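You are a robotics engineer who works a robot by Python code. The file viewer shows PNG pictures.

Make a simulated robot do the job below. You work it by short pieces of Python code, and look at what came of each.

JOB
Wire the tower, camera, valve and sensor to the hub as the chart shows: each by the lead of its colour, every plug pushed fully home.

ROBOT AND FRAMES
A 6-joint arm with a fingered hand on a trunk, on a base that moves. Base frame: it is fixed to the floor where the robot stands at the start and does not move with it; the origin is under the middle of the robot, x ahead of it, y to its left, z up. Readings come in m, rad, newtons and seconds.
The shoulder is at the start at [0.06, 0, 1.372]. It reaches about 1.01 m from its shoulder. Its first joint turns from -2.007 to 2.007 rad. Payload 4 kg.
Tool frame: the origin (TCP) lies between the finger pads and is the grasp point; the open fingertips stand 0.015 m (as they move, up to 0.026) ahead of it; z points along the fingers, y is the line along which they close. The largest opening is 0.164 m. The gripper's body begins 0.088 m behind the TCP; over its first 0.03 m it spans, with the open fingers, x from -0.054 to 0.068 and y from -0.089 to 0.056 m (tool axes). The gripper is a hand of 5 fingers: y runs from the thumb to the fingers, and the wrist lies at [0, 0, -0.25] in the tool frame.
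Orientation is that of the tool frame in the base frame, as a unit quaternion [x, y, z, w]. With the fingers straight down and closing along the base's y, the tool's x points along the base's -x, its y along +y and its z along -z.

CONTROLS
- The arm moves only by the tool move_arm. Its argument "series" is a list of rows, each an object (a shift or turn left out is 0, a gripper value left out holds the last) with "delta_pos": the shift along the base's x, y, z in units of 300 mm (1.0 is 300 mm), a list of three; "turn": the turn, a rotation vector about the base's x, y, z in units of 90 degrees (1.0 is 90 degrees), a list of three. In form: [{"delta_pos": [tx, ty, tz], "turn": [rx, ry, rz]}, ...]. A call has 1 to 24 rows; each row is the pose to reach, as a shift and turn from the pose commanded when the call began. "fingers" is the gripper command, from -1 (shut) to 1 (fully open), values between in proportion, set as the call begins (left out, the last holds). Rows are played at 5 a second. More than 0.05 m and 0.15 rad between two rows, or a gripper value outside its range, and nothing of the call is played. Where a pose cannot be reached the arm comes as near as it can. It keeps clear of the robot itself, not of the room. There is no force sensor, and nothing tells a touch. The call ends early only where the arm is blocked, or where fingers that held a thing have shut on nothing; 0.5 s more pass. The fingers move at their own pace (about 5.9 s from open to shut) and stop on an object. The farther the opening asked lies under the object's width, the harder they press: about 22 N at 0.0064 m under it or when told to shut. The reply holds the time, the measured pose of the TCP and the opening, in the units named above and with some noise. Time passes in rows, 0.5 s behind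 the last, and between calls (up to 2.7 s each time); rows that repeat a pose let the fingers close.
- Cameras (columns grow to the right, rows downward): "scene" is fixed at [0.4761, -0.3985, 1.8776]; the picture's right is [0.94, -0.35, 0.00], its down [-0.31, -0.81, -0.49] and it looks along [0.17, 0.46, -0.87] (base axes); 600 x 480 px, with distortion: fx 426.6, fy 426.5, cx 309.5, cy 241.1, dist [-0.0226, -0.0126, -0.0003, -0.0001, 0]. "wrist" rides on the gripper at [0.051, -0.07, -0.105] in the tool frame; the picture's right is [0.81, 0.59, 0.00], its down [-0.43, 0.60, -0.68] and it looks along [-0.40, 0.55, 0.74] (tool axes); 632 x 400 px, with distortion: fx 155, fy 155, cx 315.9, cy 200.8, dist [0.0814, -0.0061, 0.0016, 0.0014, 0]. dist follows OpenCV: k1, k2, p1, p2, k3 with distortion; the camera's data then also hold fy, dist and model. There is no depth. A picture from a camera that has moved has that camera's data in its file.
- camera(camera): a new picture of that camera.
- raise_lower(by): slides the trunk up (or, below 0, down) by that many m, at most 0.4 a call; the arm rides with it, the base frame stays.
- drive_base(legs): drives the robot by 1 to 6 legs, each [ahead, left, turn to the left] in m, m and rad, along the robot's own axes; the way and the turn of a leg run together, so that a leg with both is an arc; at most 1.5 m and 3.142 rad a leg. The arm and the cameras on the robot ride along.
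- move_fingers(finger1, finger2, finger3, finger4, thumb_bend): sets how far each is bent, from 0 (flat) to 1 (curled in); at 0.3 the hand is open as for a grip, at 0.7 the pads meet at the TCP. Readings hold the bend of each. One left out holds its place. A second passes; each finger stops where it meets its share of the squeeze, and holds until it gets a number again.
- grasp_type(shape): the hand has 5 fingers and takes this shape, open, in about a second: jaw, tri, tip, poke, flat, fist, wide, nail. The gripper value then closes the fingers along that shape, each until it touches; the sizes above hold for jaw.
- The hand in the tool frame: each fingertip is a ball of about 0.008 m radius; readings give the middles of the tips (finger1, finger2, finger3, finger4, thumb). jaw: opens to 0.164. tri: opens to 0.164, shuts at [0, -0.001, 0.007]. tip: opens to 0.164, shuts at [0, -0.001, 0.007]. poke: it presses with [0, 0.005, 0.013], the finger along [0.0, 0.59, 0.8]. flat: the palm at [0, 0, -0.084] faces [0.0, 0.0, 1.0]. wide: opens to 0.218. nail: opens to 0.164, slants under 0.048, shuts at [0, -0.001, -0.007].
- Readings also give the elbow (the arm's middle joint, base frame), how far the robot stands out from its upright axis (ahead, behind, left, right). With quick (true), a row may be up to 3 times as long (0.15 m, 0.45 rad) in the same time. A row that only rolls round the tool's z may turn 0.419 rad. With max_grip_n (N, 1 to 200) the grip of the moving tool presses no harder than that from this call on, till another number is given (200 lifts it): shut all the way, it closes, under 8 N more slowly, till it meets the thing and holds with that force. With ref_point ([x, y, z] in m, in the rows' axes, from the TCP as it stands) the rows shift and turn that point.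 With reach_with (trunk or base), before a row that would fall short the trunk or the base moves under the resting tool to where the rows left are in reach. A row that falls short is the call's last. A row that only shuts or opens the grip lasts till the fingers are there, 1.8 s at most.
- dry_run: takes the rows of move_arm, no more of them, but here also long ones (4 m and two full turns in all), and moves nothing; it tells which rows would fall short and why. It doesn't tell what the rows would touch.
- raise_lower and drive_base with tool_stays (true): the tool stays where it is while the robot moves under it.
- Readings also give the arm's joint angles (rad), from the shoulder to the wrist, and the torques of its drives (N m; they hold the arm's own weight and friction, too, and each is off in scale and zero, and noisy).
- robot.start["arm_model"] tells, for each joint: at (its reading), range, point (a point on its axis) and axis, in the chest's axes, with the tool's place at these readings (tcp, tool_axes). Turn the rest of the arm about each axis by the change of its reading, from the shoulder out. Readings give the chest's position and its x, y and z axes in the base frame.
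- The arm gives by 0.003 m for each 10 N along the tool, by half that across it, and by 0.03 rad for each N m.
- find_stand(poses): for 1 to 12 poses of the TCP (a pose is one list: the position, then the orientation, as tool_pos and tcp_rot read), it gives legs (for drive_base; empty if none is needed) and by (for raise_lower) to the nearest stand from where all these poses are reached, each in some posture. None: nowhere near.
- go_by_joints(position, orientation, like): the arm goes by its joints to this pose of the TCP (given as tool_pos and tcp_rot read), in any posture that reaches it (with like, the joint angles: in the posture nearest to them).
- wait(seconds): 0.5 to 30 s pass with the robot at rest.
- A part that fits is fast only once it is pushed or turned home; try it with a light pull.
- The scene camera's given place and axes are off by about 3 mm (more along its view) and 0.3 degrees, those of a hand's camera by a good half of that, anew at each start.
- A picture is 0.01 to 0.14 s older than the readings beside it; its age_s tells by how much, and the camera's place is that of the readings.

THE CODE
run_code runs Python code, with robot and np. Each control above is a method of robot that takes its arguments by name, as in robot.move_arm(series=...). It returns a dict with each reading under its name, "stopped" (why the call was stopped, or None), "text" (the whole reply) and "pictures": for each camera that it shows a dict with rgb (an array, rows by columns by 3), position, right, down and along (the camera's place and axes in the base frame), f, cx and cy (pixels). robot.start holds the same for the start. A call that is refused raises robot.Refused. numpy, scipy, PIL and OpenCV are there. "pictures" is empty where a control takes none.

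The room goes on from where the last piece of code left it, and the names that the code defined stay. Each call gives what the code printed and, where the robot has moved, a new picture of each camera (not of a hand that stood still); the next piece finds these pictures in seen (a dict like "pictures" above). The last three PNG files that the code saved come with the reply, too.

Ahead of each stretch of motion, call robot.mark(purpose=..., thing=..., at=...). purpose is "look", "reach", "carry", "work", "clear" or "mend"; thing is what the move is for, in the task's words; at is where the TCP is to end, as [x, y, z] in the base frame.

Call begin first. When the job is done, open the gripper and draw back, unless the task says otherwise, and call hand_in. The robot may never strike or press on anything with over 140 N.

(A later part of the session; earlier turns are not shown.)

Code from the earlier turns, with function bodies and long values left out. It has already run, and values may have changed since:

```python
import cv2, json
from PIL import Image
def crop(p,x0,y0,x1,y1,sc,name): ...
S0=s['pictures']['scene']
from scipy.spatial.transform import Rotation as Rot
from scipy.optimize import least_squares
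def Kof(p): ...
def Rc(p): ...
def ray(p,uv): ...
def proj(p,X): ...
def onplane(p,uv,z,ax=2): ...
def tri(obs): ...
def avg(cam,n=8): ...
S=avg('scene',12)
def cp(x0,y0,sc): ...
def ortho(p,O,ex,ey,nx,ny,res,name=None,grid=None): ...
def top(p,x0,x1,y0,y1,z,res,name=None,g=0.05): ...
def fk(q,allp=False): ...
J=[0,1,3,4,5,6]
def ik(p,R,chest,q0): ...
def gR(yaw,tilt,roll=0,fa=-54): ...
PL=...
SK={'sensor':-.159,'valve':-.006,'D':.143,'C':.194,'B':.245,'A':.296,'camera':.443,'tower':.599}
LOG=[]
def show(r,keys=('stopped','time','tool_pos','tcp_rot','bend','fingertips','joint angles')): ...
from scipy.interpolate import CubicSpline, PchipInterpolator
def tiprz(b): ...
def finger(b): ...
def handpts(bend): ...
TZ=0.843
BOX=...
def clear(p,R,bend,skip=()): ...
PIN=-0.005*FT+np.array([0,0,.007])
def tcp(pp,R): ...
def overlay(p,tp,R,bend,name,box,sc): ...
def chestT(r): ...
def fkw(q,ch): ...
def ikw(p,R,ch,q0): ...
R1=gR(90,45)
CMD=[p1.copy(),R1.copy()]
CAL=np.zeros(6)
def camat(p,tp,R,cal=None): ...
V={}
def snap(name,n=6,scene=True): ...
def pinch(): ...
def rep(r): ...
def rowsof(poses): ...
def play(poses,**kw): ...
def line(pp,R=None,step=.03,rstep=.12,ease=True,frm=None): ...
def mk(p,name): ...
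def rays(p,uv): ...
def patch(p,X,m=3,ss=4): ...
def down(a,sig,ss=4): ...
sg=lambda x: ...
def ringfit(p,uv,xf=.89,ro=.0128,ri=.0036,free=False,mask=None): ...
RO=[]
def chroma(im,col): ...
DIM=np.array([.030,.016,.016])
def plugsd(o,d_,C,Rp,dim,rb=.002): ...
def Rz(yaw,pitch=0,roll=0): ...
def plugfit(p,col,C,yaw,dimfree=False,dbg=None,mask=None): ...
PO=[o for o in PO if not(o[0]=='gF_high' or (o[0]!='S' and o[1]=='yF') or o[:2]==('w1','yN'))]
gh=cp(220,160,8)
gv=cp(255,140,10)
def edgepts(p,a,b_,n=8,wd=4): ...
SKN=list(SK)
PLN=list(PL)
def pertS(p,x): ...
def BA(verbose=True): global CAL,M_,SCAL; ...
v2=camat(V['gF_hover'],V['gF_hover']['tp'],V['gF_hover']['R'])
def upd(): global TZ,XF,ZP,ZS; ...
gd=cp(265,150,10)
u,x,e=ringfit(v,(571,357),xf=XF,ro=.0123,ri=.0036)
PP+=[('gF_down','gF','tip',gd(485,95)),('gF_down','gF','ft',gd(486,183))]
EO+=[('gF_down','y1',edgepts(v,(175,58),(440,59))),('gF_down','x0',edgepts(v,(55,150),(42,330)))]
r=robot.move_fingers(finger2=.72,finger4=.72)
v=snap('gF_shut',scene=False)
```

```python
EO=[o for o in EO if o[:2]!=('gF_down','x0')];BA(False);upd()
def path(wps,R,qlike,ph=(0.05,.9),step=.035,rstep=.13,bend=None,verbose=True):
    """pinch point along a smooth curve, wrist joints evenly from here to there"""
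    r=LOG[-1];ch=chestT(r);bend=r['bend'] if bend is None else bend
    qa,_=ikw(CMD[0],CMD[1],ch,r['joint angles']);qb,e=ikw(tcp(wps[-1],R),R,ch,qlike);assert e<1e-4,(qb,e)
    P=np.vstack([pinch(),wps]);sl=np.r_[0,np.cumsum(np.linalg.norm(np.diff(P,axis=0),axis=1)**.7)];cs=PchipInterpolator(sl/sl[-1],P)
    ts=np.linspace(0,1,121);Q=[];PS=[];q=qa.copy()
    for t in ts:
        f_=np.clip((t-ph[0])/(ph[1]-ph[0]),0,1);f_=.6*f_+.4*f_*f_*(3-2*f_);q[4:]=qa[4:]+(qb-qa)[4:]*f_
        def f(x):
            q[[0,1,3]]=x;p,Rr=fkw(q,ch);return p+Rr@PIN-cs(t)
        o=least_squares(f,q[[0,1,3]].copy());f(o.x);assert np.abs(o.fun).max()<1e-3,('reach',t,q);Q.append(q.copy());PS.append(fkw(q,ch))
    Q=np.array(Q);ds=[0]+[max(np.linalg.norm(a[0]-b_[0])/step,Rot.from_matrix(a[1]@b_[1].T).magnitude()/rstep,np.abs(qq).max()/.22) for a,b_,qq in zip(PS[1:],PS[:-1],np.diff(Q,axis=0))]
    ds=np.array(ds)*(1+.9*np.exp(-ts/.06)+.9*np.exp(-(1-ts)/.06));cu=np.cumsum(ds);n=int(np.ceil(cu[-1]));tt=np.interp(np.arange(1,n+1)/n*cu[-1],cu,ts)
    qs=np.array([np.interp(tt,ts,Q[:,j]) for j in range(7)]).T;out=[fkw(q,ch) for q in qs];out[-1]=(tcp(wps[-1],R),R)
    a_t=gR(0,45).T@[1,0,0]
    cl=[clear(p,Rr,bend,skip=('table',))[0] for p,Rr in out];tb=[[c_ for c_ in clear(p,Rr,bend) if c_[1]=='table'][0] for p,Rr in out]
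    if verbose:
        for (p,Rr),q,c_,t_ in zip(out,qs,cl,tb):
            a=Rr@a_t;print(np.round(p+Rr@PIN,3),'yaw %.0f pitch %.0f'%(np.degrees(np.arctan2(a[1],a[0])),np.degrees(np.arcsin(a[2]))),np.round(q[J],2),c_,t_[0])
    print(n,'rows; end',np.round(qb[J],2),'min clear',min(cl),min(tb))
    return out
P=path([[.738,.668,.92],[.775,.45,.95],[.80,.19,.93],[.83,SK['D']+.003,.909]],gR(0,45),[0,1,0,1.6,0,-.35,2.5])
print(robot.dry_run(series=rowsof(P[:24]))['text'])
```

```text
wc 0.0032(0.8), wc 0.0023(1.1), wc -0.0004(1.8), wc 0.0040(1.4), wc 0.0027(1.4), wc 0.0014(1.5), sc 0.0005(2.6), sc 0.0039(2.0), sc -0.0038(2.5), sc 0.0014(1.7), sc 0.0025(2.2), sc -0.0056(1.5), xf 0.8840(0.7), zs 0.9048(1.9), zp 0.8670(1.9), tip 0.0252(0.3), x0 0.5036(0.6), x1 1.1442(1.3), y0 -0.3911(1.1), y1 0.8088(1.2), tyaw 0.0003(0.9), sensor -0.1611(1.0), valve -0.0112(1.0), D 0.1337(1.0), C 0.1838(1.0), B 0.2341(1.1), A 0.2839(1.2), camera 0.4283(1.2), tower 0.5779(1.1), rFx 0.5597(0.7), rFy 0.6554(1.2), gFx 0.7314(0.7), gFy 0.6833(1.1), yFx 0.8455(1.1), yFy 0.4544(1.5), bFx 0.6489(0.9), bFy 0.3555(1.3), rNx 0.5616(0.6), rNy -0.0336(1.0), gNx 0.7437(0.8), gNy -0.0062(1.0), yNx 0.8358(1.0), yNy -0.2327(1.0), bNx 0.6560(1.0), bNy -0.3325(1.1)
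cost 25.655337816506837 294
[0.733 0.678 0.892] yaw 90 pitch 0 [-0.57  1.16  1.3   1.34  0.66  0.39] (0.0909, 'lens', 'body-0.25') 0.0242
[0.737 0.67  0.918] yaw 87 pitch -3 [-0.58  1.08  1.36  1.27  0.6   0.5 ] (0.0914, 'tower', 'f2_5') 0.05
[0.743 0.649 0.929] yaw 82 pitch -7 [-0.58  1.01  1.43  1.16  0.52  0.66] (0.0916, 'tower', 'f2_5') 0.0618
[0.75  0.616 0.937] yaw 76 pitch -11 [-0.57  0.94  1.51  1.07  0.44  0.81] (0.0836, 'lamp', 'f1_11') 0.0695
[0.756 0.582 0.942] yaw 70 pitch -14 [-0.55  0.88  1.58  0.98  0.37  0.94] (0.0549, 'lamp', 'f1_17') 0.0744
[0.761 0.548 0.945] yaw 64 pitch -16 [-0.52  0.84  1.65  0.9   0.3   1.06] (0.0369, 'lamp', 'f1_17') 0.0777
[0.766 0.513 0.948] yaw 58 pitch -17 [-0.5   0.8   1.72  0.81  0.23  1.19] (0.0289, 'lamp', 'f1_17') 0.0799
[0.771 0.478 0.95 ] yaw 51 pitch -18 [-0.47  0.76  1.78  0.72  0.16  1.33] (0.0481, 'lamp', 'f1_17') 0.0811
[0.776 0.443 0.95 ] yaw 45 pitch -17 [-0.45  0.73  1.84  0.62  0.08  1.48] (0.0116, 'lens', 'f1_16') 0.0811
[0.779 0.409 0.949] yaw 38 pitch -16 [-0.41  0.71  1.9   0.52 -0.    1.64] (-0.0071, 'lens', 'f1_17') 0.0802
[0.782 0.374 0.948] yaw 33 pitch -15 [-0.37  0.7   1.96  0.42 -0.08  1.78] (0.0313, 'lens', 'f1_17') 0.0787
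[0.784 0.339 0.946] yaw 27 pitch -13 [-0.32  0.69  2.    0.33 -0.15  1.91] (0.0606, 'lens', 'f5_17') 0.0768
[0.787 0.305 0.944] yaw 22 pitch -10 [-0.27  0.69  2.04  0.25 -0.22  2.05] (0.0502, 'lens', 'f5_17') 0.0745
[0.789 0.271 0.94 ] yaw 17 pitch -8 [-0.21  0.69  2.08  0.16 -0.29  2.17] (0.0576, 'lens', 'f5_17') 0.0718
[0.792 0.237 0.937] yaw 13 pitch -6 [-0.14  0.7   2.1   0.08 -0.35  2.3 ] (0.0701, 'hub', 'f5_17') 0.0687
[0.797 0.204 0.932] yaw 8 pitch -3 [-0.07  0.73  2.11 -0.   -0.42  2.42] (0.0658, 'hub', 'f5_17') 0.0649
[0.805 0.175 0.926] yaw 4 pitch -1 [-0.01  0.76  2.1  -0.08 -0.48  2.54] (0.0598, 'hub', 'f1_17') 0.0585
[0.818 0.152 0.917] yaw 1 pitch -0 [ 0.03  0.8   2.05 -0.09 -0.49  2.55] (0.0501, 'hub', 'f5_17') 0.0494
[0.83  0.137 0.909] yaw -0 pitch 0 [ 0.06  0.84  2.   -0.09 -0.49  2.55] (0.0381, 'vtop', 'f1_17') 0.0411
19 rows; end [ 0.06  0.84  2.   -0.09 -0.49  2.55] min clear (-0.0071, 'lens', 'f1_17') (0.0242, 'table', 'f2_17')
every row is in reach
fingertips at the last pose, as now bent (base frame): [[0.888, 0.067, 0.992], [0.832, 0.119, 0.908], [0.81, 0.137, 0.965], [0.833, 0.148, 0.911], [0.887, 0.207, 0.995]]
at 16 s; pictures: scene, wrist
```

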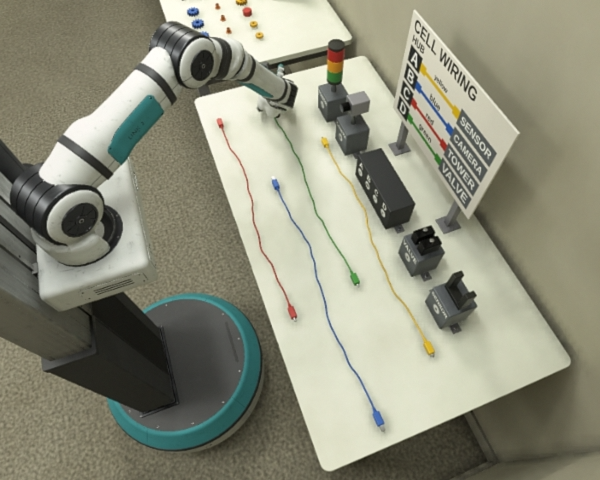

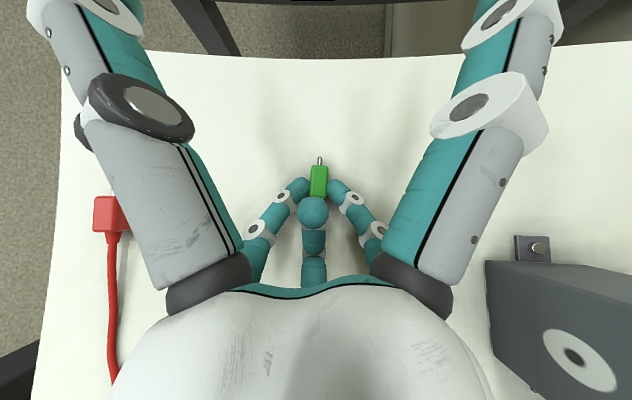

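```python
P=path([[.731,.668,.92],[.728,.43,.95],[.785,.22,.935],[.825,SK['D']+.003,.909]],gR(0,45),[0,1,0,1.6,0,-.35,2.5],verbose=False,step=.032)
robot.mark(purpose='carry',thing='green lead: plug to hub socket D',at=P[-1][0].tolist())
r=play(P);print(r['fingertips'])
v=snap('D_pre')
crop(v,255,100,375,220,9,'a.png');crop(v['S'],300,150,420,250,10,'b.png')
```

```text
21 rows; end [ 0.06  0.83  2.02 -0.09 -0.5   2.55] min clear (0.039, 'lens', 'f1_17') (0.0219, 'table', 'f2_17')
t 20.8 stop None pinch [0.825  0.1367 0.909 ] err mm [ 0.9 -0.9 -0.1] deg [-0.04  0.04 -0.09] q [ 0.05  0.83  2.03 -0.07 -0.5   2.54] tq [ -0.44 -21.05  -6.23   0.13  -1.04  -0.06] bend [0.0, 0.64, 1.0, 0.68, 0.0] chest z 1.2624
[[0.1115, -0.0355, -0.0111], [0.0114, 0.0151, 0.0094], [0.0121, -0.0164, -0.0478], [-0.0098, -0.0046, 0.0084], [-0.0005, -0.1192, -0.0124]]
at 21 s; pictures: scene, wrist, a.png, b.png
```

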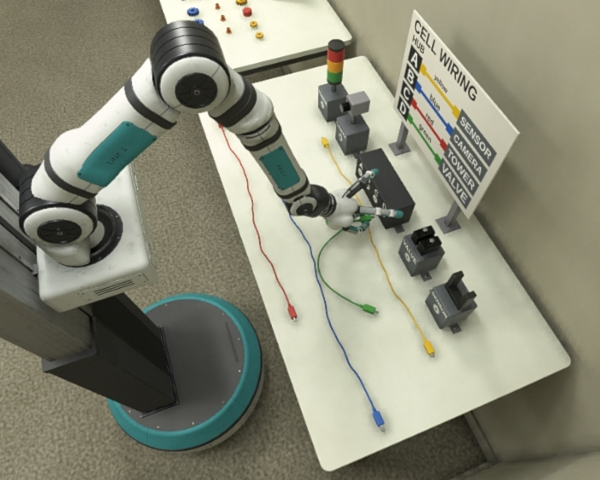

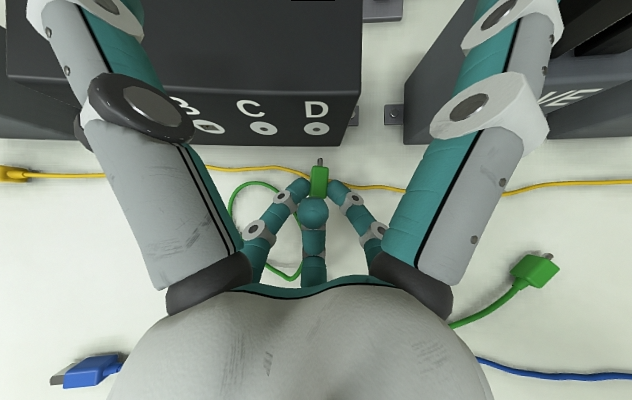

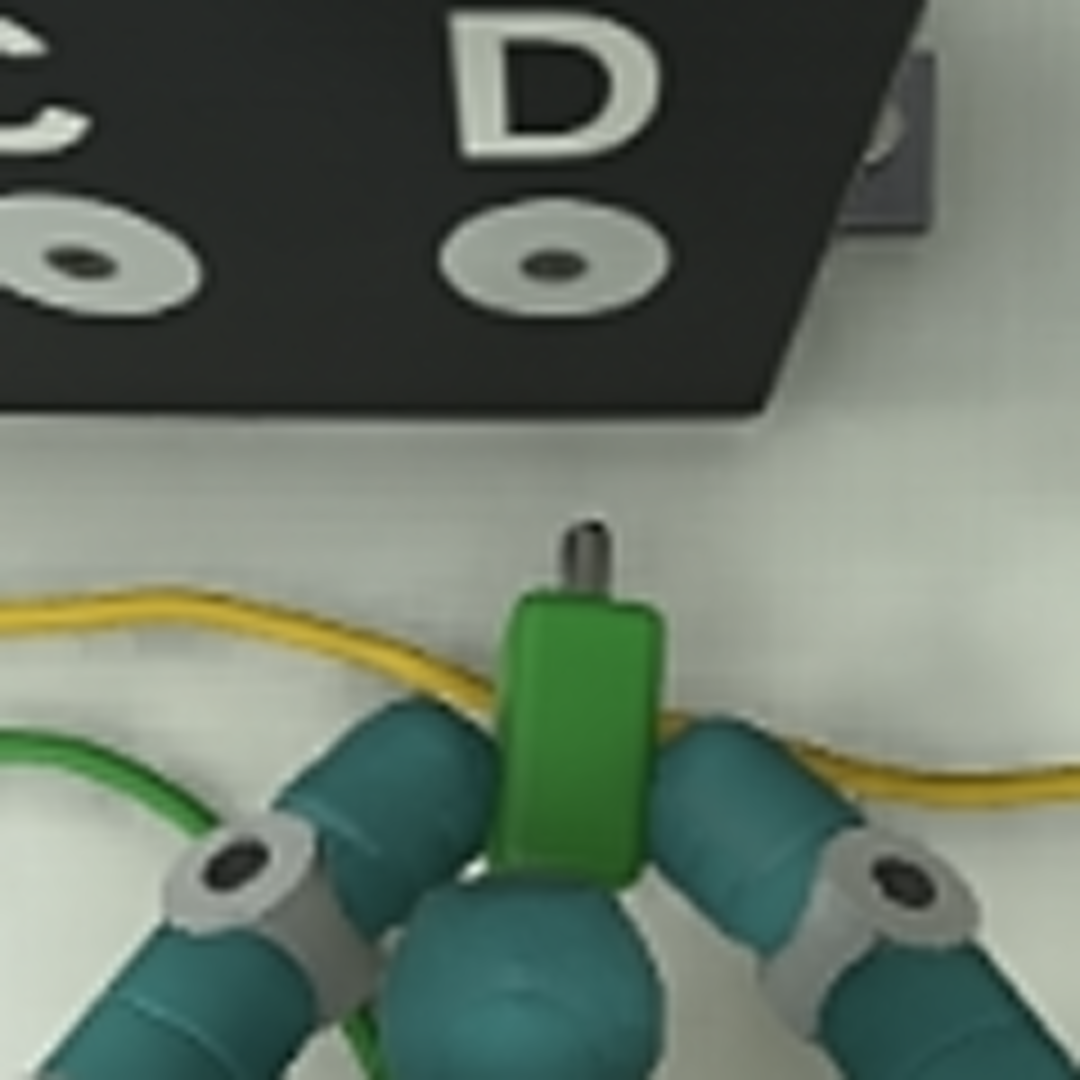

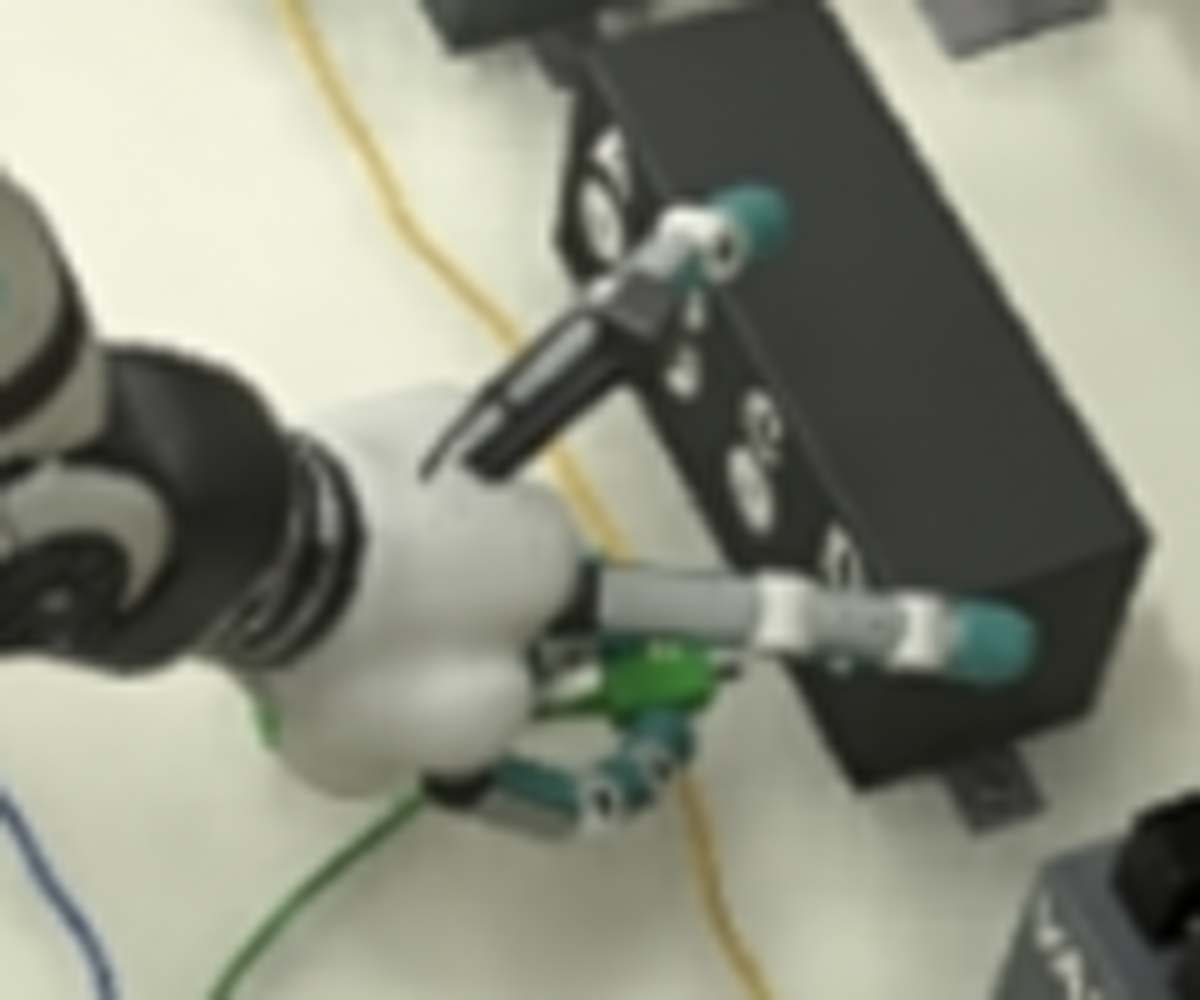

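```python
for k,uv in(('D',(316,129)),('C',(263.5,128.8))):
    u,x,e=ringfit(v,uv,xf=XF,ro=.0121,ri=.0036);print(k,u,x,e);RO.append(('D_pre',k,u))
BA();upd()
def cams(v): return camat(v,v['tp'],v['R']),(pertS(v['S'],SCAL) if 'S' in v else None)
vw,vs=cams(v);a=cp(255,100,9);bb=cp(300,150,10)
print('tip',tri([(vw,a(587,521)),(vs,bb(744,667))]),'centre',tri([(vw,a(575,742)),(vs,bb(660,684))]))
def draw(p,C,Rp,sc,half,extra=()):
    u=proj(p,C)[0];x0,y0=int(u[0]-half),int(u[1]-half*1.2)
    im=cv2.resize(np.clip(p['rgb'][y0:y0+2*half,x0:x0+2*half],0,255).astype(np.uint8),None,fx=sc,fy=sc,interpolation=cv2.INTER_CUBIC)
    T=lambda X:tuple(np.round((proj(p,X)[0]-[x0,y0]+.5)*sc-.5).astype(int).tolist())
    cs=np.array([[i,j,k] for i in(-1,1) for j in(-1,1) for k in(-1,1)])
    for i in range(8):
        for j in range(i):
            if np.abs(cs[i]-cs[j]).sum()==2: cv2.line(im,T(C+Rp@(cs[i]*DIM/2)),T(C+Rp@(cs[j]*DIM/2)),(255,0,255),1)
    cv2.line(im,T(C+Rp@[-.04,0,0]),T(C+Rp@[.0252,0,0]),(255,255,0),1)
    for X in extra: cv2.drawMarker(im,T(X),(255,0,0),0,12,1)
    print('crop origin',x0,y0,sc)
    return im
C=tri([(vw,a(575,742)),(vs,bb(660,684))])[0]
Image.fromarray(np.hstack([draw(vw,C,Rz(-4,-5,10),10,36),draw(vs,C,Rz(-4,-5,10),20,18)])).save('a.png')
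crop(v,30,330,150,400,9,'b.png')
ortho(vw,[XF,.27,.95],[0,-1,0],[0,0,-1],900,500,.0002,'c.png');
```

```text
D [316.0806 128.7991] [ 0.1338  0.9028  0.0123  0.0033 -0.    ] 7.389269270601832
C [263.5861 128.4348] [0.1847 0.9025 0.0124 0.0034 0.    ] 8.73645441643026
wc 0.0031(0.6), wc 0.0017(0.7), wc 0.0001(1.3), wc 0.0041(1.4), wc 0.0025(1.3), wc 0.0011(1.4), sc 0.0004(2.6), sc 0.0035(1.6), sc -0.0045(2.3), sc 0.0011(1.6), sc 0.0027(2.1), sc -0.0057(1.5), xf 0.8839(0.6), zs 0.9041(1.3), zp 0.8664(1.3), tip 0.0252(0.3), x0 0.5035(0.5), x1 1.1441(1.2), y0 -0.3910(0.9), y1 0.8094(0.9), tyaw 0.0002(0.9), sensor -0.1610(0.8), valve -0.0111(0.7), D 0.1338(0.6), C 0.1840(0.6), B 0.2343(0.8), A 0.2841(0.9), camera 0.4287(1.0), tower 0.5784(0.8), rFx 0.5596(0.6), rFy 0.6560(0.8), gFx 0.7313(0.5), gFy 0.6839(0.7), yFx 0.8455(1.0), yFy 0.4547(1.2), bFx 0.6487(0.8), bFy 0.3558(1.0), rNx 0.5615(0.6), rNy -0.0335(0.7), gNx 0.7435(0.7), gNy -0.0061(0.7), yNx 0.8356(0.9), yNy -0.2325(0.8), bNx 0.6557(0.9), bNy -0.3324(0.9)
cost 26.12123273440948 304
('pose', 'gF_hover') [-0.4  0.3 -1.5  0.  -0.4  0.2]
prior [ 1.5  0.8  0.1  1.   0.6  0.3  0.1  0.7 -0.9  0.2  0.5 -1.1  0.2]
('w1', 'x0') [-2.6  0.6 -1.9  0.1  0.3  0.3  0.1 -0.5]
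('gF_down', 'y1') [ 2.1 -0.7  0.2 -0.2 -0.3  0.  -0.1 -0.1]
tip (array([0.8561, 0.1302, 0.906 ]), [0.0003, 0.0003]) centre (array([0.8317, 0.1315, 0.9093]), [0.0, 0.0])
crop origin 282 138 10
crop origin 347 196 20
at 21 s; pictures: a.png, b.png, c.png
```

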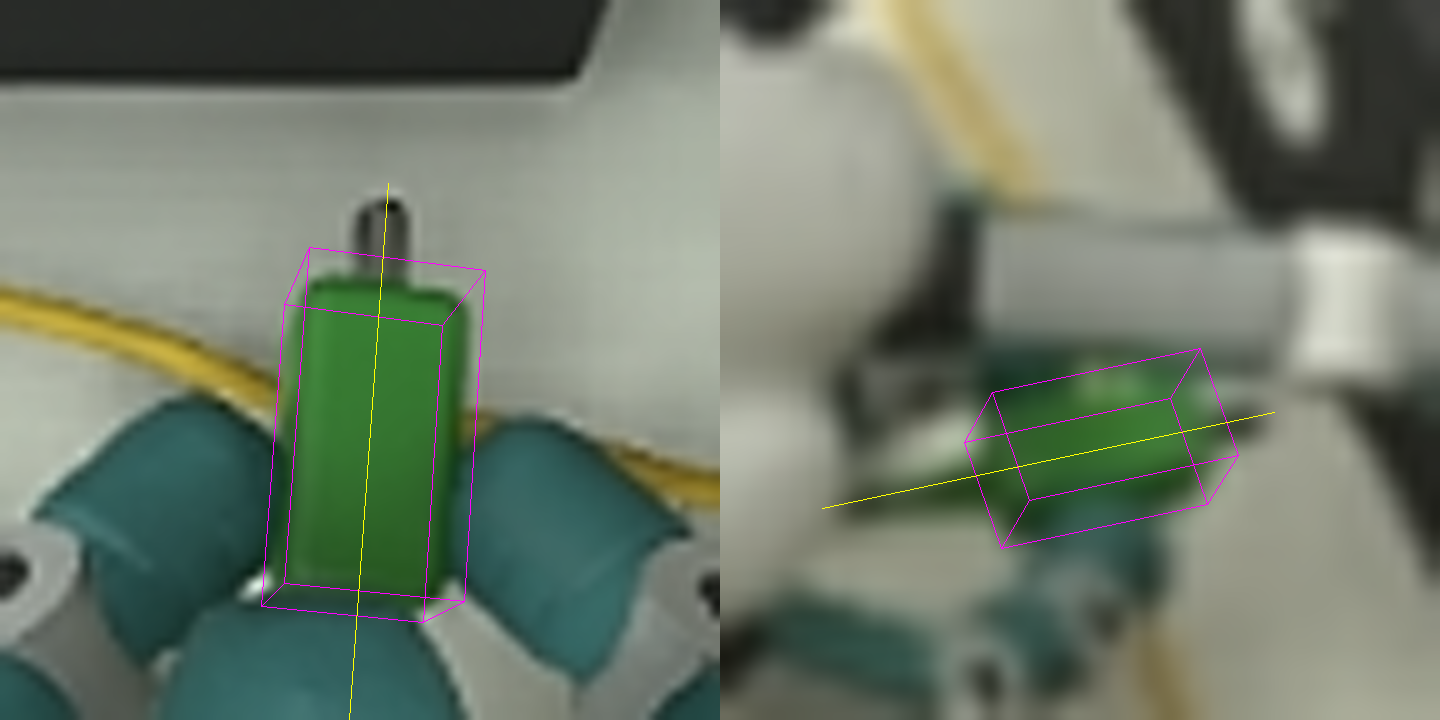

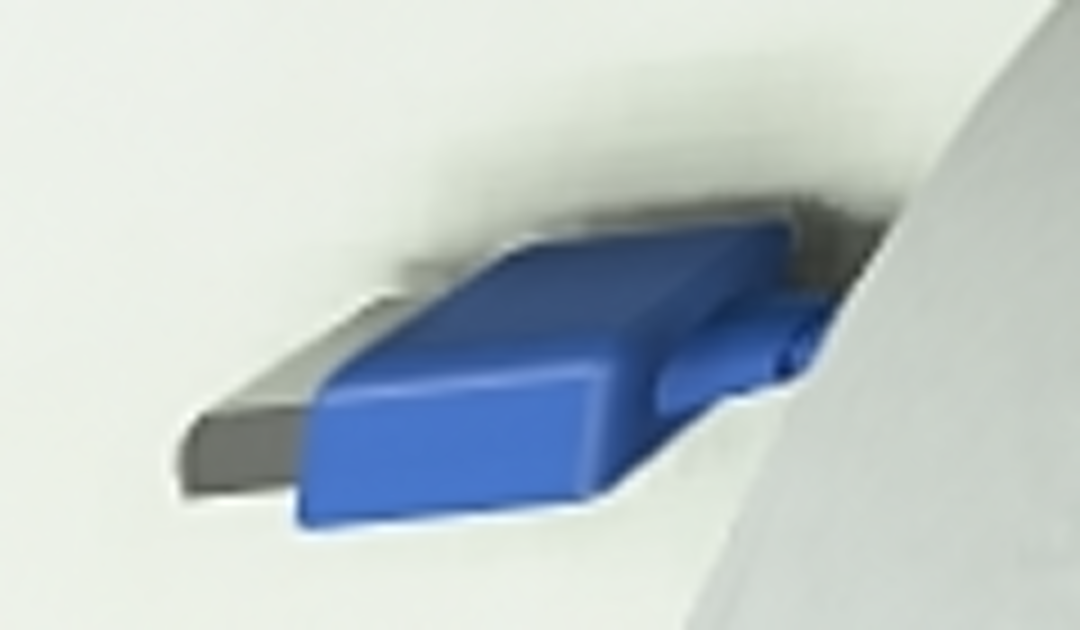

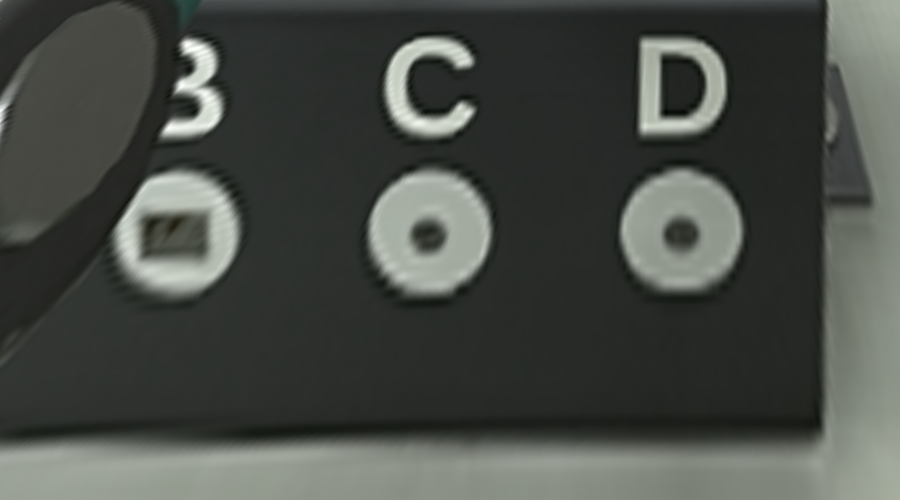

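```python
from scipy.ndimage import map_coordinates as mc
def fproj(p,X):
    cc=(X-p['position'])@np.array([p['right'],p['down'],p['along']]).T
    x=cc[:,0]/cc[:,2];y=cc[:,1]/cc[:,2];r2=x*x+y*y;k1,k2,p1,p2,k3=p['dist'];rr=1+k1*r2+k2*r2*r2
    return np.c_[p['f']*(x*rr+2*p1*x*y+p2*(r2+2*x*x))+p['cx'],p['fy']*(y*rr+p1*(r2+2*y*y)+2*p2*x*y)+p['cy']]
ii=np.arange(150)+.5;ph_=np.arccos(1-2*ii/150);th_=np.pi*(1+5**.5)*ii;SPH=np.c_[np.cos(ph_),np.cos(th_)*np.sin(ph_),np.sin(th_)*np.sin(ph_)]
CS=np.array([[i,j,k] for i in(-1,1) for j in(-1,1) for k in(-1,1)]);an=np.linspace(0,2*np.pi,24,endpoint=False);CIR=np.c_[0*an,np.cos(an),np.sin(an)]
G=np.array([.029,.015,.015,.002,.025,.0024,.004,.003]) # L W H round tip pinr bootr0 bootr1
GB=np.array([.029,.0115,.008])
def rbox(h,rb,c0=0): return np.vstack([c_*(np.array(h)-rb)+rb*SPH[(SPH*c_>-.15).all(1)] for c_ in CS])+[c0,0,0]
def parts(g,col,gb=None):
    gb=GB if gb is None else gb
    pin=rbox([(gb[0]-g[0]/2)/2,gb[1]/2,gb[2]/2],.0006,(gb[0]+g[0]/2)/2) if col=='b' else np.vstack([CIR*g[5]+[g[0]/2,0,0],SPH*g[5]+[g[4]-g[5],0,0]])
    return [rbox(g[:3]/2,g[3]),pin,np.vstack([CIR*g[6]-[g[0]/2,0,0],CIR*g[7]-[g[0]/2+.011,0,0]])]
def fmask(v,p,margin=.001):
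    P,N=handpts(v['r']['bend']);X=P[:,:3]@v['R'].T+v['tp']
    return X,P[:,3]+margin
def edges(p,C,Rp,g,col,wd=2.,occ=None,gb=None):
    U=[fproj(p,C+x@Rp.T) for x in parts(g,col,gb)];H=[cv2.convexHull(u.astype(np.float32))[:,0] for u in U];out=[];ss=np.arange(-wd-1,wd+1.01,.2);im=p['rgb'].astype(float)
    for i,hl in enumerate(H):
        cl=np.vstack([hl,hl[:1]]).astype(float);sl=np.r_[0,np.cumsum(np.linalg.norm(np.diff(cl,axis=0),axis=1))];cen=hl.mean(0)
        for s_ in np.arange(0,sl[-1],.8):
            at=lambda t:np.array([np.interp(t%sl[-1],sl,cl[:,0]),np.interp(t%sl[-1],sl,cl[:,1])])
            q=at(s_);t=at(s_+.3)-at(s_-.3);n=np.array([t[1],-t[0]])/np.linalg.norm(t);n*=np.sign(n@(q-cen))
            dd=[cv2.pointPolygonTest(h_,(float(q[0]),float(q[1])),True) for h_ in H]
            if i>0 and dd[0]>-1.2: continue
            if i==0 and (dd[1]>-1.2 or dd[2]>-1.2): continue
            if i==2:
                ax=fproj(p,np.array([C-.02*Rp[:,0],C]));ax=ax[0]-ax[1]
                if n@ax/np.linalg.norm(ax)>.4: continue
            if p['f']<200 and (np.hypot(q[0]-312.5,q[1]-212.3)<17 or (abs(q[0]-313)<14 and q[1]>198)): continue
            if occ is not None and occ(q): continue
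            pr=np.array([mc(im[...,k],(q+ss[:,None]*n).T[::-1],order=1) for k in range(3)]).T
            if i!=1: 
                gr=np.maximum(-np.gradient(chroma(pr,col) if col!='g' else pr[:,1]-pr[:,2]),0)>0
            gm=np.linalg.norm(np.gradient(pr,axis=0),axis=1);gs=np.convolve(gm,np.ones(5)/5,'same')*(np.abs(ss)<=wd)*np.exp(-(ss/wd)**2/2)
            j=gs.argmax()
            if gs[j]<1.2: continue
            k=slice(max(j-5,0),j+6);out.append((i,q+n*(gm[k]**2@ss[k])/(gm[k]**2).sum(),n))
    return out
def eres(p,C,Rp,g,col,E,gb=None):
    U=[fproj(p,C+x@Rp.T) for x in parts(g,col,gb)]
    return np.array([(U[i]@n).max()-q@n for i,q,n in E])
def drawfit(p,C,Rp,col,E,size=600,half=None,extra=()):
    U=[fproj(p,C+x@Rp.T) for x in parts(G,col)];A=np.vstack(U);half=half or int(np.ptp(A,axis=0).max()*.5+6);u=(A.max(0)+A.min(0))/2;x0,y0=int(u[0]-half),int(u[1]-half);sc=size/(2*half)
    im=cv2.warpAffine(np.clip(p['rgb'],0,255).astype(np.uint8),np.array([[sc,0,(.5-x0)*sc-.5],[0,sc,(.5-y0)*sc-.5]]),(size,size),flags=cv2.INTER_CUBIC)
    T=lambda u:np.round((u-[x0,y0]+.5)*sc-.5).astype(np.int32)
    for u in U: cv2.polylines(im,[cv2.convexHull(T(u))],True,(255,0,255),1)
    for i,q,n in E: cv2.circle(im,tuple(T(q).tolist()),1,(0,255,255),-1)
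    for X in extra: cv2.drawMarker(im,tuple(T(proj(p,X)[0]).tolist()),(255,0,0),0,14,1)
    return im
# size from plugs lying on the table
cw=lambda n:camat(V[n],V[n]['tp'],V[n]['R'])
gN0=onplane(vw,(535,270),ZP);print(gN0,onplane(vw,(551,255),ZP)-gN0)
obs=[(cw('gF_high'),'g',[*PL['gF'][:2],91],None),(cw('gF_hover'),'g',[*PL['gF'][:2],91],None),(cw('gF_down'),'g',[*PL['gF'][:2],91],None),(vw,'g',[*gN0[:2],-35],None),
(cw('gF_down'),'r',[*PL['rF'][:2],90.5],lambda q:q[0]>109+(q[1]-192)*.5),(cw('gF_high'),'r',[*PL['rF'][:2],90.5],lambda q:q[0]+q[1]>447),(cw('w3'),'r',[*PL['rN'][:2],-90],None),(cw('w3'),'g',[*PL['gN'][:2],-89],None)]
x=np.r_[G,np.ravel([o[2] for o in obs])];G0=G.copy()
for it in range(5):
    Es=[edges(o[0],np.r_[x[8+3*i:10+3*i],ZP],Rz(x[10+3*i]),x[:8],o[1],2.5 if it<2 else 1.2,o[3]) for i,o in enumerate(obs)]
    f=lambda x:np.concatenate([eres(o[0],np.r_[x[8+3*i:10+3*i],ZP],Rz(x[10+3*i]),x[:8],o[1],Es[i]) for i,o in enumerate(obs)]+[(x[:8]-G0)*100])
    o_=least_squares(f,x,x_scale=[1e-3]*8+[1e-3,1e-3,2]*len(obs),loss='soft_l1',f_scale=.3,max_nfev=10);x=o_.x
print(x,np.sqrt(np.mean(o_.fun**2)));G=x[:8]
ims=[drawfit(o[0],np.r_[x[8+3*i:10+3*i],ZP],Rz(x[10+3*i]),o[1],Es[i],400) for i,o in enumerate(obs)]
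Image.fromarray(np.vstack([np.hstack(ims[:4]),np.hstack(ims[4:])])).save('a.png')
def posefit(v,col,C,ang,socc=None,usescene=True,name='b.png',sig=(.01,.01,.004,10,8,10),wocc=None,extra=()):
    vw,vs=cams(v);ps=[(vw,wocc)]+([(vs,socc)] if usescene and vs else []);x=np.r_[C,ang].astype(float);x0=x.copy()
    for it in range(6):
        Es=[edges(p,x[:3],Rz(*x[3:]),G,col,(2.5 if it<2 else 1.2) if p['f']<200 else 1.,oc) for p,oc in ps]
        f=lambda x:np.concatenate([eres(p,x[:3],Rz(*x[3:]),G,col,E)/.3 for (p,_),E in zip(ps,Es)]+[(x-x0)/sig])
        o=least_squares(f,x,x_scale=[1e-3]*3+[2]*3,loss='soft_l1',f_scale=1,max_nfev=15);x=o.x
    sd=np.sqrt(np.diag(np.linalg.inv(o.jac.T@o.jac)));Rp=Rz(*x[3:]);tip=x[:3]+Rp[:,0]*(GB[0] if col=='b' else G[4])
    print('C',x[:3],'ypr',np.round(x[3:],1),'sd',np.round(sd*[1e3,1e3,1e3,1,1,1],1),'tip',tip,'C-pinch mm',np.round(1e3*(x[:3]-v['tp']-v['R']@PIN),1),'rms',round(np.sqrt(np.mean(o.fun**2))*.3,2))
    if name:
        ims=[drawfit(p,x[:3],Rp,col,E,extra=extra) for (p,_),E in zip(ps,Es)]
        if len(ims)==1 and vs: ims.append(drawfit(vs,x[:3],Rp,col,[],extra=extra))
        Image.fromarray(np.hstack(ims)).save(name)
    return x[:3],Rp,tip
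posefit(V['gF_shut'],'g',[.736,.686,.868],[86.5,0,10],name='c.png')
posefit(v,'g',C,[-4,-4,10],usescene=False)
C,Rp,tip=posefit(v,'g',C,[-4,-4,10],socc=lambda q:q[1]<215.3 or (q[1]>219.5 and q[0]>362))
```

```text
[ 0.7439 -0.0956  0.8664] [ 0.0161 -0.0156  0.    ]
[  0.0301   0.0157   0.0161   0.0032   0.0245   0.       0.0042   0.0014   0.7313   0.684   90.1414   0.7312   0.6841  88.6934   0.7314   0.6846
  90.4691   0.7438  -0.0935 -41.7805   0.5594   0.657   90.4005   0.5593   0.6565  89.0533   0.5615  -0.0334 -88.5885   0.7441  -0.0059 -86.006 ] 0.32216063073845636
C [0.7361 0.6876 0.8677] ypr [ 88.6 -22.4   4.4] sd [0.1 0.3 1.1 0.4 3.4 0.8] tip [0.7366 0.7102 0.8584] C-pinch mm [ 4.9  7.6 -2.5] rms 0.43
C [0.8315 0.1313 0.9059] ypr [ -9.8 -16.6  -7.7] sd [0.3 0.1 0.9 0.2 2.3 0.8] tip [0.8546 0.1273 0.899 ] C-pinch mm [ 6.5 -5.4 -3.1] rms 0.5
C [0.8313 0.1312 0.9059] ypr [-9.  -4.  -6.9] sd [0.2 0.1 0.5 0.3 1.6 1.1] tip [0.8554 0.1274 0.9042] C-pinch mm [ 6.3 -5.5 -3.1] rms 0.52
at 21 s; pictures: a.png, c.png, b.png
```

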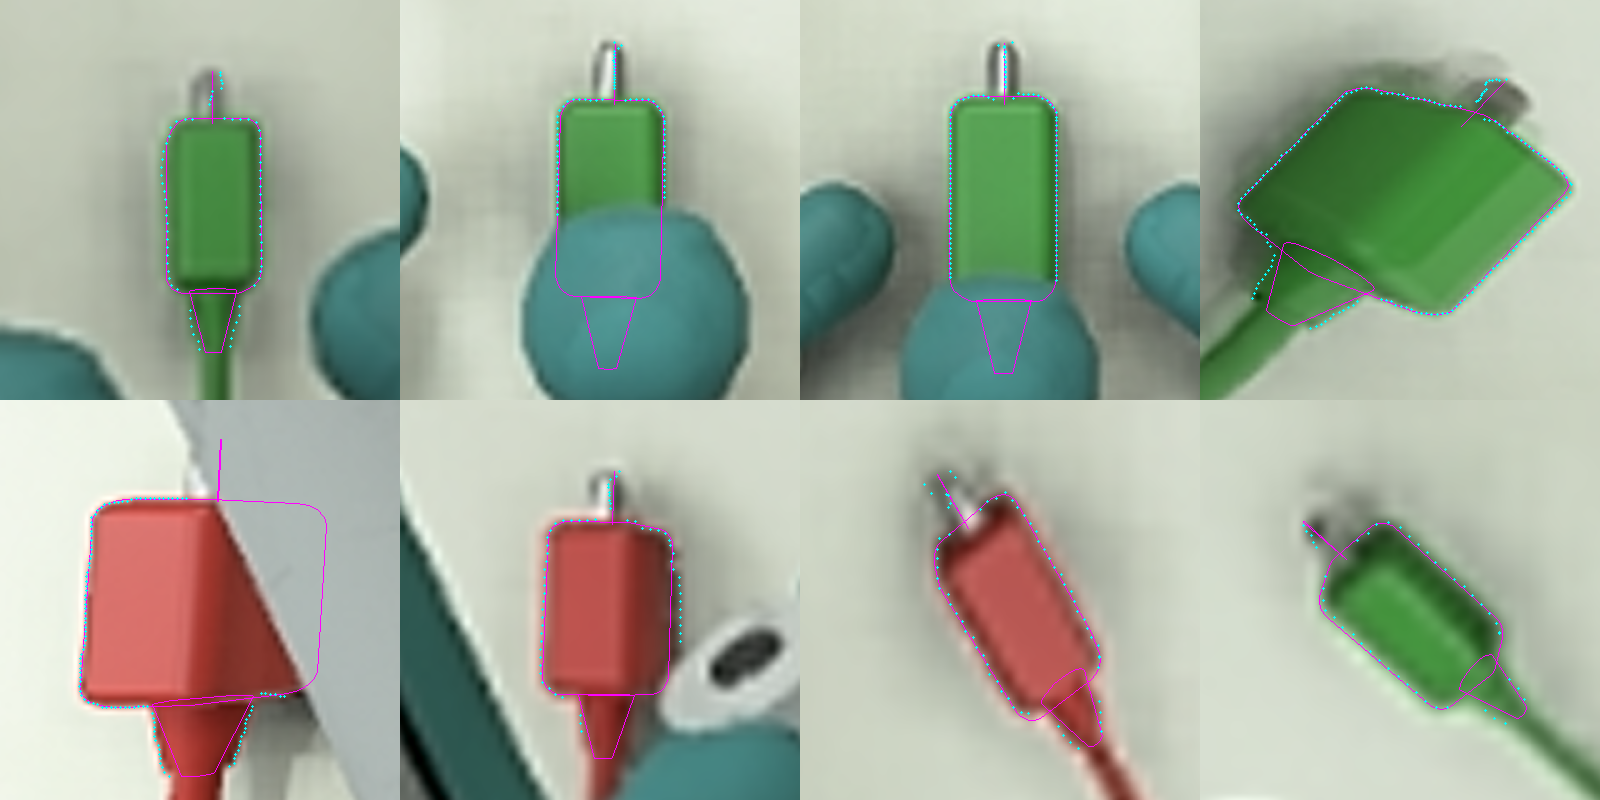

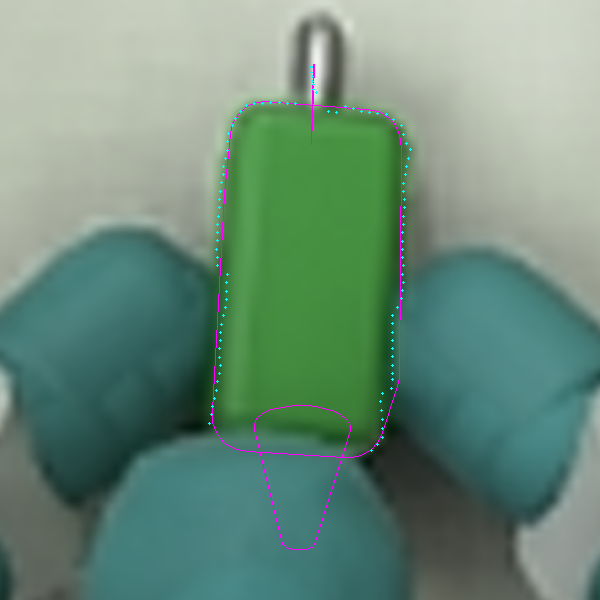

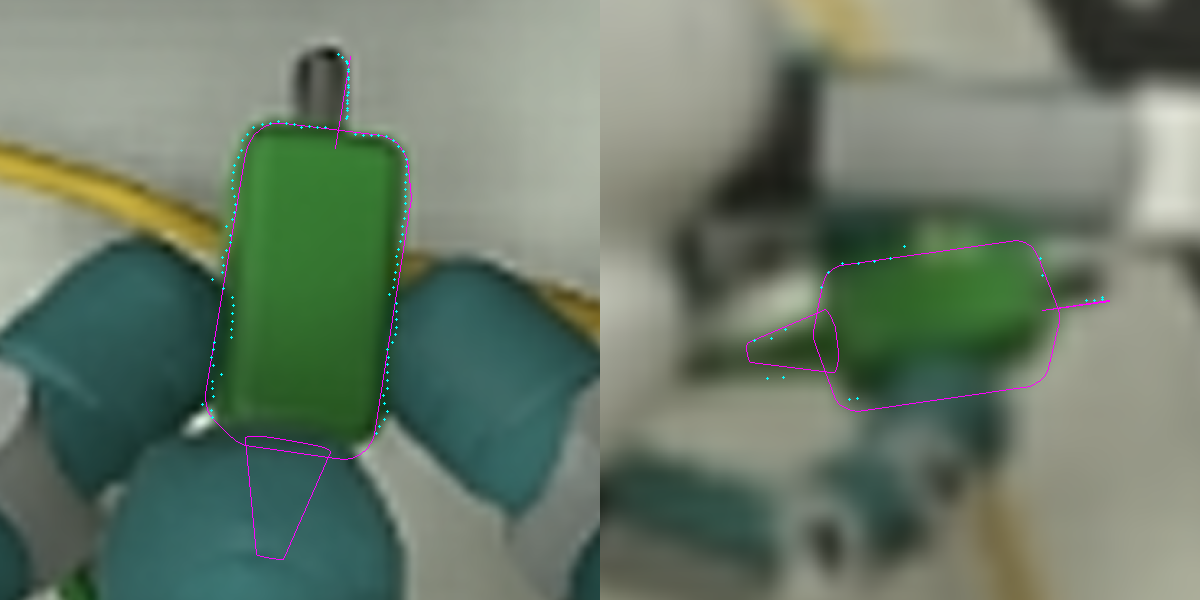

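```python
def edges(p,C,Rp,g,col,wd=2.,occ=None,gb=None):
    U=[fproj(p,C+x@Rp.T) for x in parts(g,col,gb)];H=[cv2.convexHull(u.astype(np.float32))[:,0] for u in U];out=[];ss=np.arange(-wd-1,wd+1.01,.2);im=p['rgb'].astype(float)
    for i,hl in enumerate(H):
        cl=np.vstack([hl,hl[:1]]).astype(float);sl=np.r_[0,np.cumsum(np.linalg.norm(np.diff(cl,axis=0),axis=1))];cen=hl.mean(0)
        for s_ in np.arange(0,sl[-1],.8):
            at=lambda t:np.array([np.interp(t%sl[-1],sl,cl[:,0]),np.interp(t%sl[-1],sl,cl[:,1])])
            q=at(s_);t=at(s_+.3)-at(s_-.3);n=np.array([t[1],-t[0]])/np.linalg.norm(t);n*=np.sign(n@(q-cen))
            dd=[cv2.pointPolygonTest(h_,(float(q[0]),float(q[1])),True) for h_ in H]
            if i>0 and dd[0]>-1.2: continue
            if i==0 and (dd[1]>-1.2 or dd[2]>-1.2): continue
            if i==2:
                ax=fproj(p,np.array([C-.02*Rp[:,0],C]));ax=ax[0]-ax[1]
                if n@ax/np.linalg.norm(ax)>.4: continue
            if p['f']<200 and (np.hypot(q[0]-312.5,q[1]-212.3)<17 or (abs(q[0]-313)<14 and q[1]>198)): continue
            if occ is not None and occ(q): continue
            pr=np.array([mc(im[...,k],(q+ss[:,None]*n).T[::-1],order=1) for k in range(3)]).T
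            gr=np.gradient(pr,axis=0);gm=np.linalg.norm(gr,axis=1);o_=pr[-1]
            teal=(o_[1]>1.35*o_[0]) and (o_[2]>1.3*o_[0]) and o_[2]<1.3*o_[1]
            if teal: continue
            gm=np.maximum(gr[:,2] if (col=='y' and i!=1) else gr.mean(1),0)*1.7
            gs=np.convolve(gm,np.ones(5)/5,'same')*(np.abs(ss)<=wd)*np.exp(-(ss/wd)**2/2)
            j=gs.argmax()
            if gs[j]<2: continue
            k=slice(max(j-5,0),j+6);out.append((i,q+n*(gm[k]**2@ss[k])/(gm[k]**2).sum(),n))
    return out
G0=np.array([.03,.016,.016,.003,.025,.0024,.004,.003]);x=np.r_[G0,x[8:]]
for it in range(4):
    Es=[edges(o[0],np.r_[x[8+3*i:10+3*i],ZP],Rz(x[10+3*i]),x[:8],o[1],2 if it<2 else 1.2,o[3]) for i,o in enumerate(obs)]
    f=lambda x:np.concatenate([eres(o[0],np.r_[x[8+3*i:10+3*i],ZP],Rz(x[10+3*i]),x[:8],o[1],Es[i]) for i,o in enumerate(obs)]+[(x[:8]-G0)*300])
    o_=least_squares(f,x,x_scale=[1e-3]*8+[1e-3,1e-3,2]*len(obs),loss='soft_l1',f_scale=.3,max_nfev=10);x=o_.x
print(x,np.sqrt(np.mean(o_.fun**2)));G=x[:8]
posefit(V['gF_down'],'g',[.7314,.684,.868],[90.5,0,0],name=None)
posefit(V['gF_shut'],'g',[.736,.686,.868],[86.5,0,10],name='c.png')
posefit(v,'g',[.8317,.1315,.908],[-4,-4,10],usescene=False,name='a.png')
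C,Rp,tip=posefit(v,'g',[.8317,.1315,.908],[-4,-4,10],socc=lambda q:q[1]<215.3 or (q[1]>219.5 and q[0]>362))
```

```text
[  0.03     0.0159   0.0162   0.0032   0.0246   0.0025   0.0048   0.0023   0.7312   0.684   91.4502   0.7314   0.6843  92.0746   0.7313   0.6847
  91.0251   0.7437  -0.0937 -42.9477   0.5595   0.657   90.2844   0.5594   0.6563  85.4358   0.5615  -0.0335 -88.5684   0.7438  -0.0058 -87.9833] 0.2653238988222927
C [0.7312 0.685  0.8651] ypr [90.9  0.6  0.6] sd [0.1 0.4 1.3 0.4 1.3 1.7] tip [0.7309 0.7096 0.8654] C-pinch mm [ 0.   5.  -5.1] rms 0.08
C [0.7359 0.6872 0.8678] ypr [87.3  0.7  6.6] sd [0.1 0.6 1.9 0.3 1.2 1.3] tip [0.7371 0.7118 0.8681] C-pinch mm [ 4.7  7.2 -2.4] rms 0.14
C [0.8315 0.1315 0.906 ] ypr [-3.5 -2.5  5.8] sd [0.4 0.1 1.5 0.3 1.2 1.2] tip [0.856 0.13  0.905] C-pinch mm [ 6.5 -5.2 -3. ] rms 0.23
C [0.8311 0.1316 0.9074] ypr [-3.8 -2.8  5.4] sd [0.2 0.1 0.5 0.2 0.8 0.9] tip [0.8556 0.13   0.9062] C-pinch mm [ 6.1 -5.1 -1.6] rms 0.22
at 21 s; pictures: c.png, a.png, b.png
```

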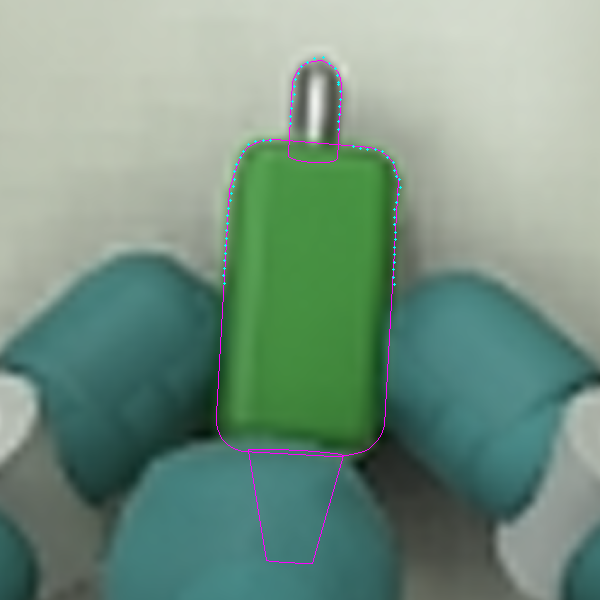

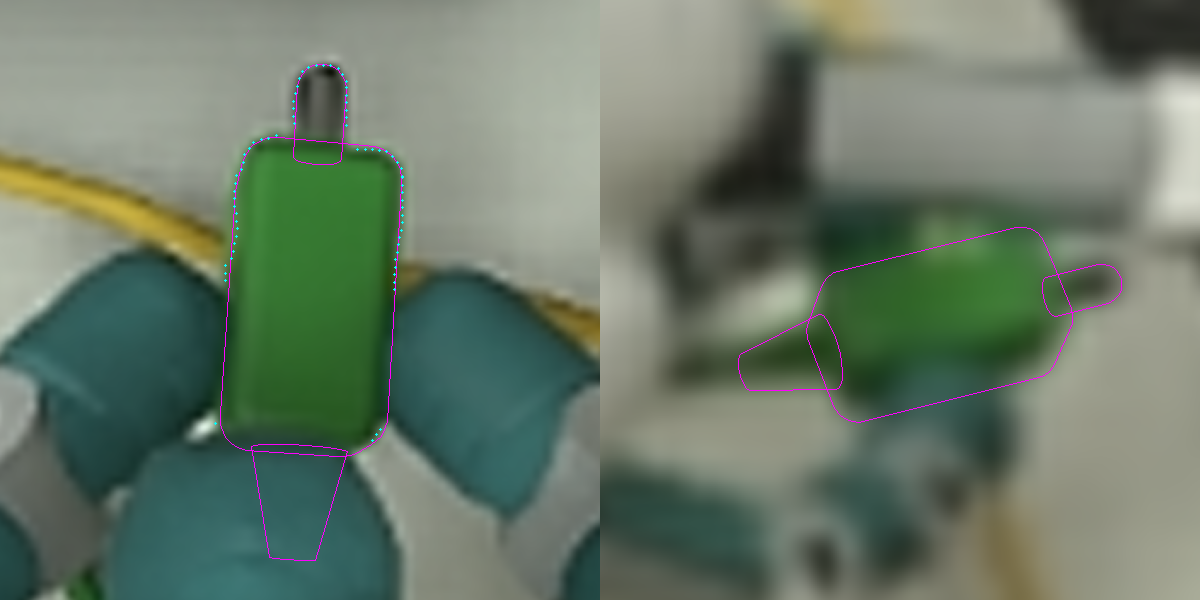

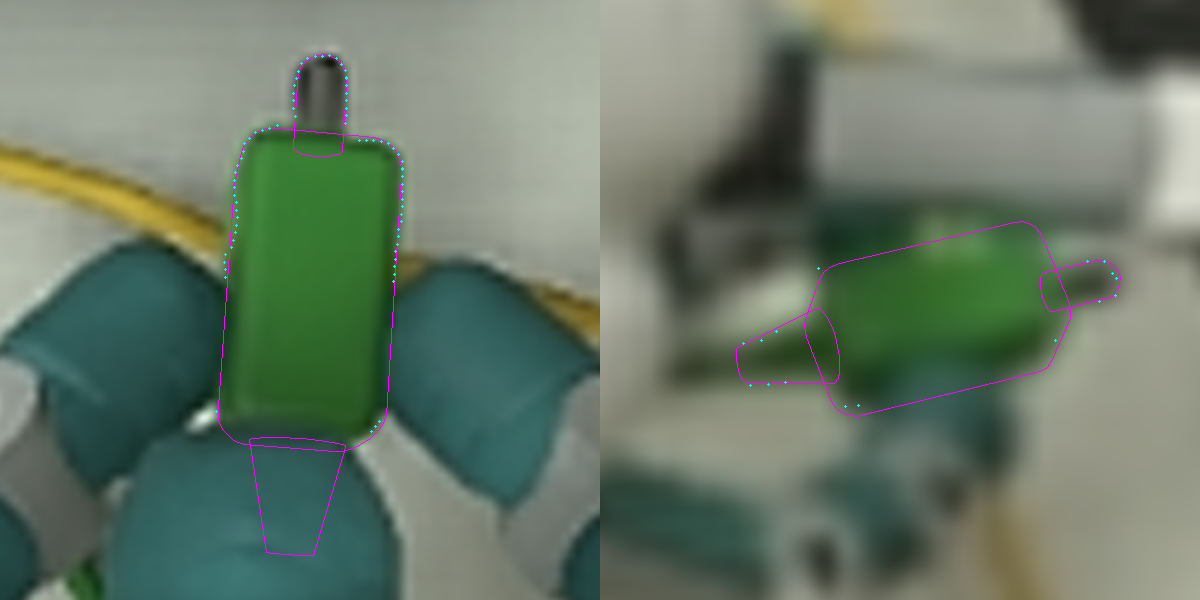

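```python
HELD={}
def hold(v,C,Rp,col):
    HELD.update(C=v['R'].T@(C-v['tp']),R=v['R'].T@Rp,L=GB[0] if col=='b' else G[4],col=col)
def held():
    C=CMD[0]+CMD[1]@HELD['C'];Rp=CMD[1]@HELD['R'];return C,Rp,C+Rp[:,0]*HELD['L']
def ypr(Rp):
    e=Rot.from_matrix(Rp).as_euler('ZYX',degrees=True);return np.array([e[0],-e[1],e[2]])
def aim(tipto,roll=False,turn=True):
    C,Rp,tip=held()
    if roll: dR=Rp.T
    else:
        ax=np.cross(Rp[:,0],[1,0,0]);dR=Rot.from_rotvec(ax/max(np.linalg.norm(ax),1e-9)*np.arccos(np.clip(Rp[0,0],-1,1))).as_matrix()
    R=dR@CMD[1] if turn else CMD[1];tp=np.array(tipto)-R@(HELD['C']+HELD['R'][:,0]*HELD['L']);return tp+R@PIN,R
hold(v,C-[0,0,.0004],Rp,'g')
pp,R=aim([XF-.004,SK['D'],.9037]);print(pp,clear(tcp(pp+[.016,0,0],R),R,r['bend'])[:3])
r=play(line(pp,R,step=.01,rstep=.04))
v=snap('D_mouth')
C,Rp,tip=held();print('expected',C,ypr(Rp),tip)
posefit(v,'g',C,ypr(Rp),usescene=False,extra=[[XF,SK['D'],.9037]])
crop(v,275,125,365,215,11,'a.png')
```

```text
[0.8489 0.1384 0.9054] [(0.0106, 'hub', 'f2_17'), (0.0381, 'table', 'f2_17'), (0.0415, 'vtop', 'f1_17')]
t 22.3 stop None pinch [0.8489 0.1384 0.9054] err mm [-0.6 -0.5 -0.4] deg [-0.02  0.3   0.  ] q [ 0.07  0.88  1.96 -0.2  -0.53  2.6 ] tq [ -0.33 -22.04  -6.1   -0.01  -1.06   0.05] bend [0.0, 0.64, 1.0, 0.68, 0.0] chest z 1.2624
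expected [0.8554 0.1338 0.9037] [0.     0.     5.5093] [0.8799 0.1338 0.9037]
C [0.8556 0.1341 0.9044] ypr [-7.2 -2.7 -5.7] sd [0.5 0.1 1.6 0.4 1.9 1.3] tip [0.8799 0.131  0.9033] C-pinch mm [ 6.7 -4.3 -0.9] rms 0.46
at 22 s; pictures: scene, wrist, b.png, a.png
```

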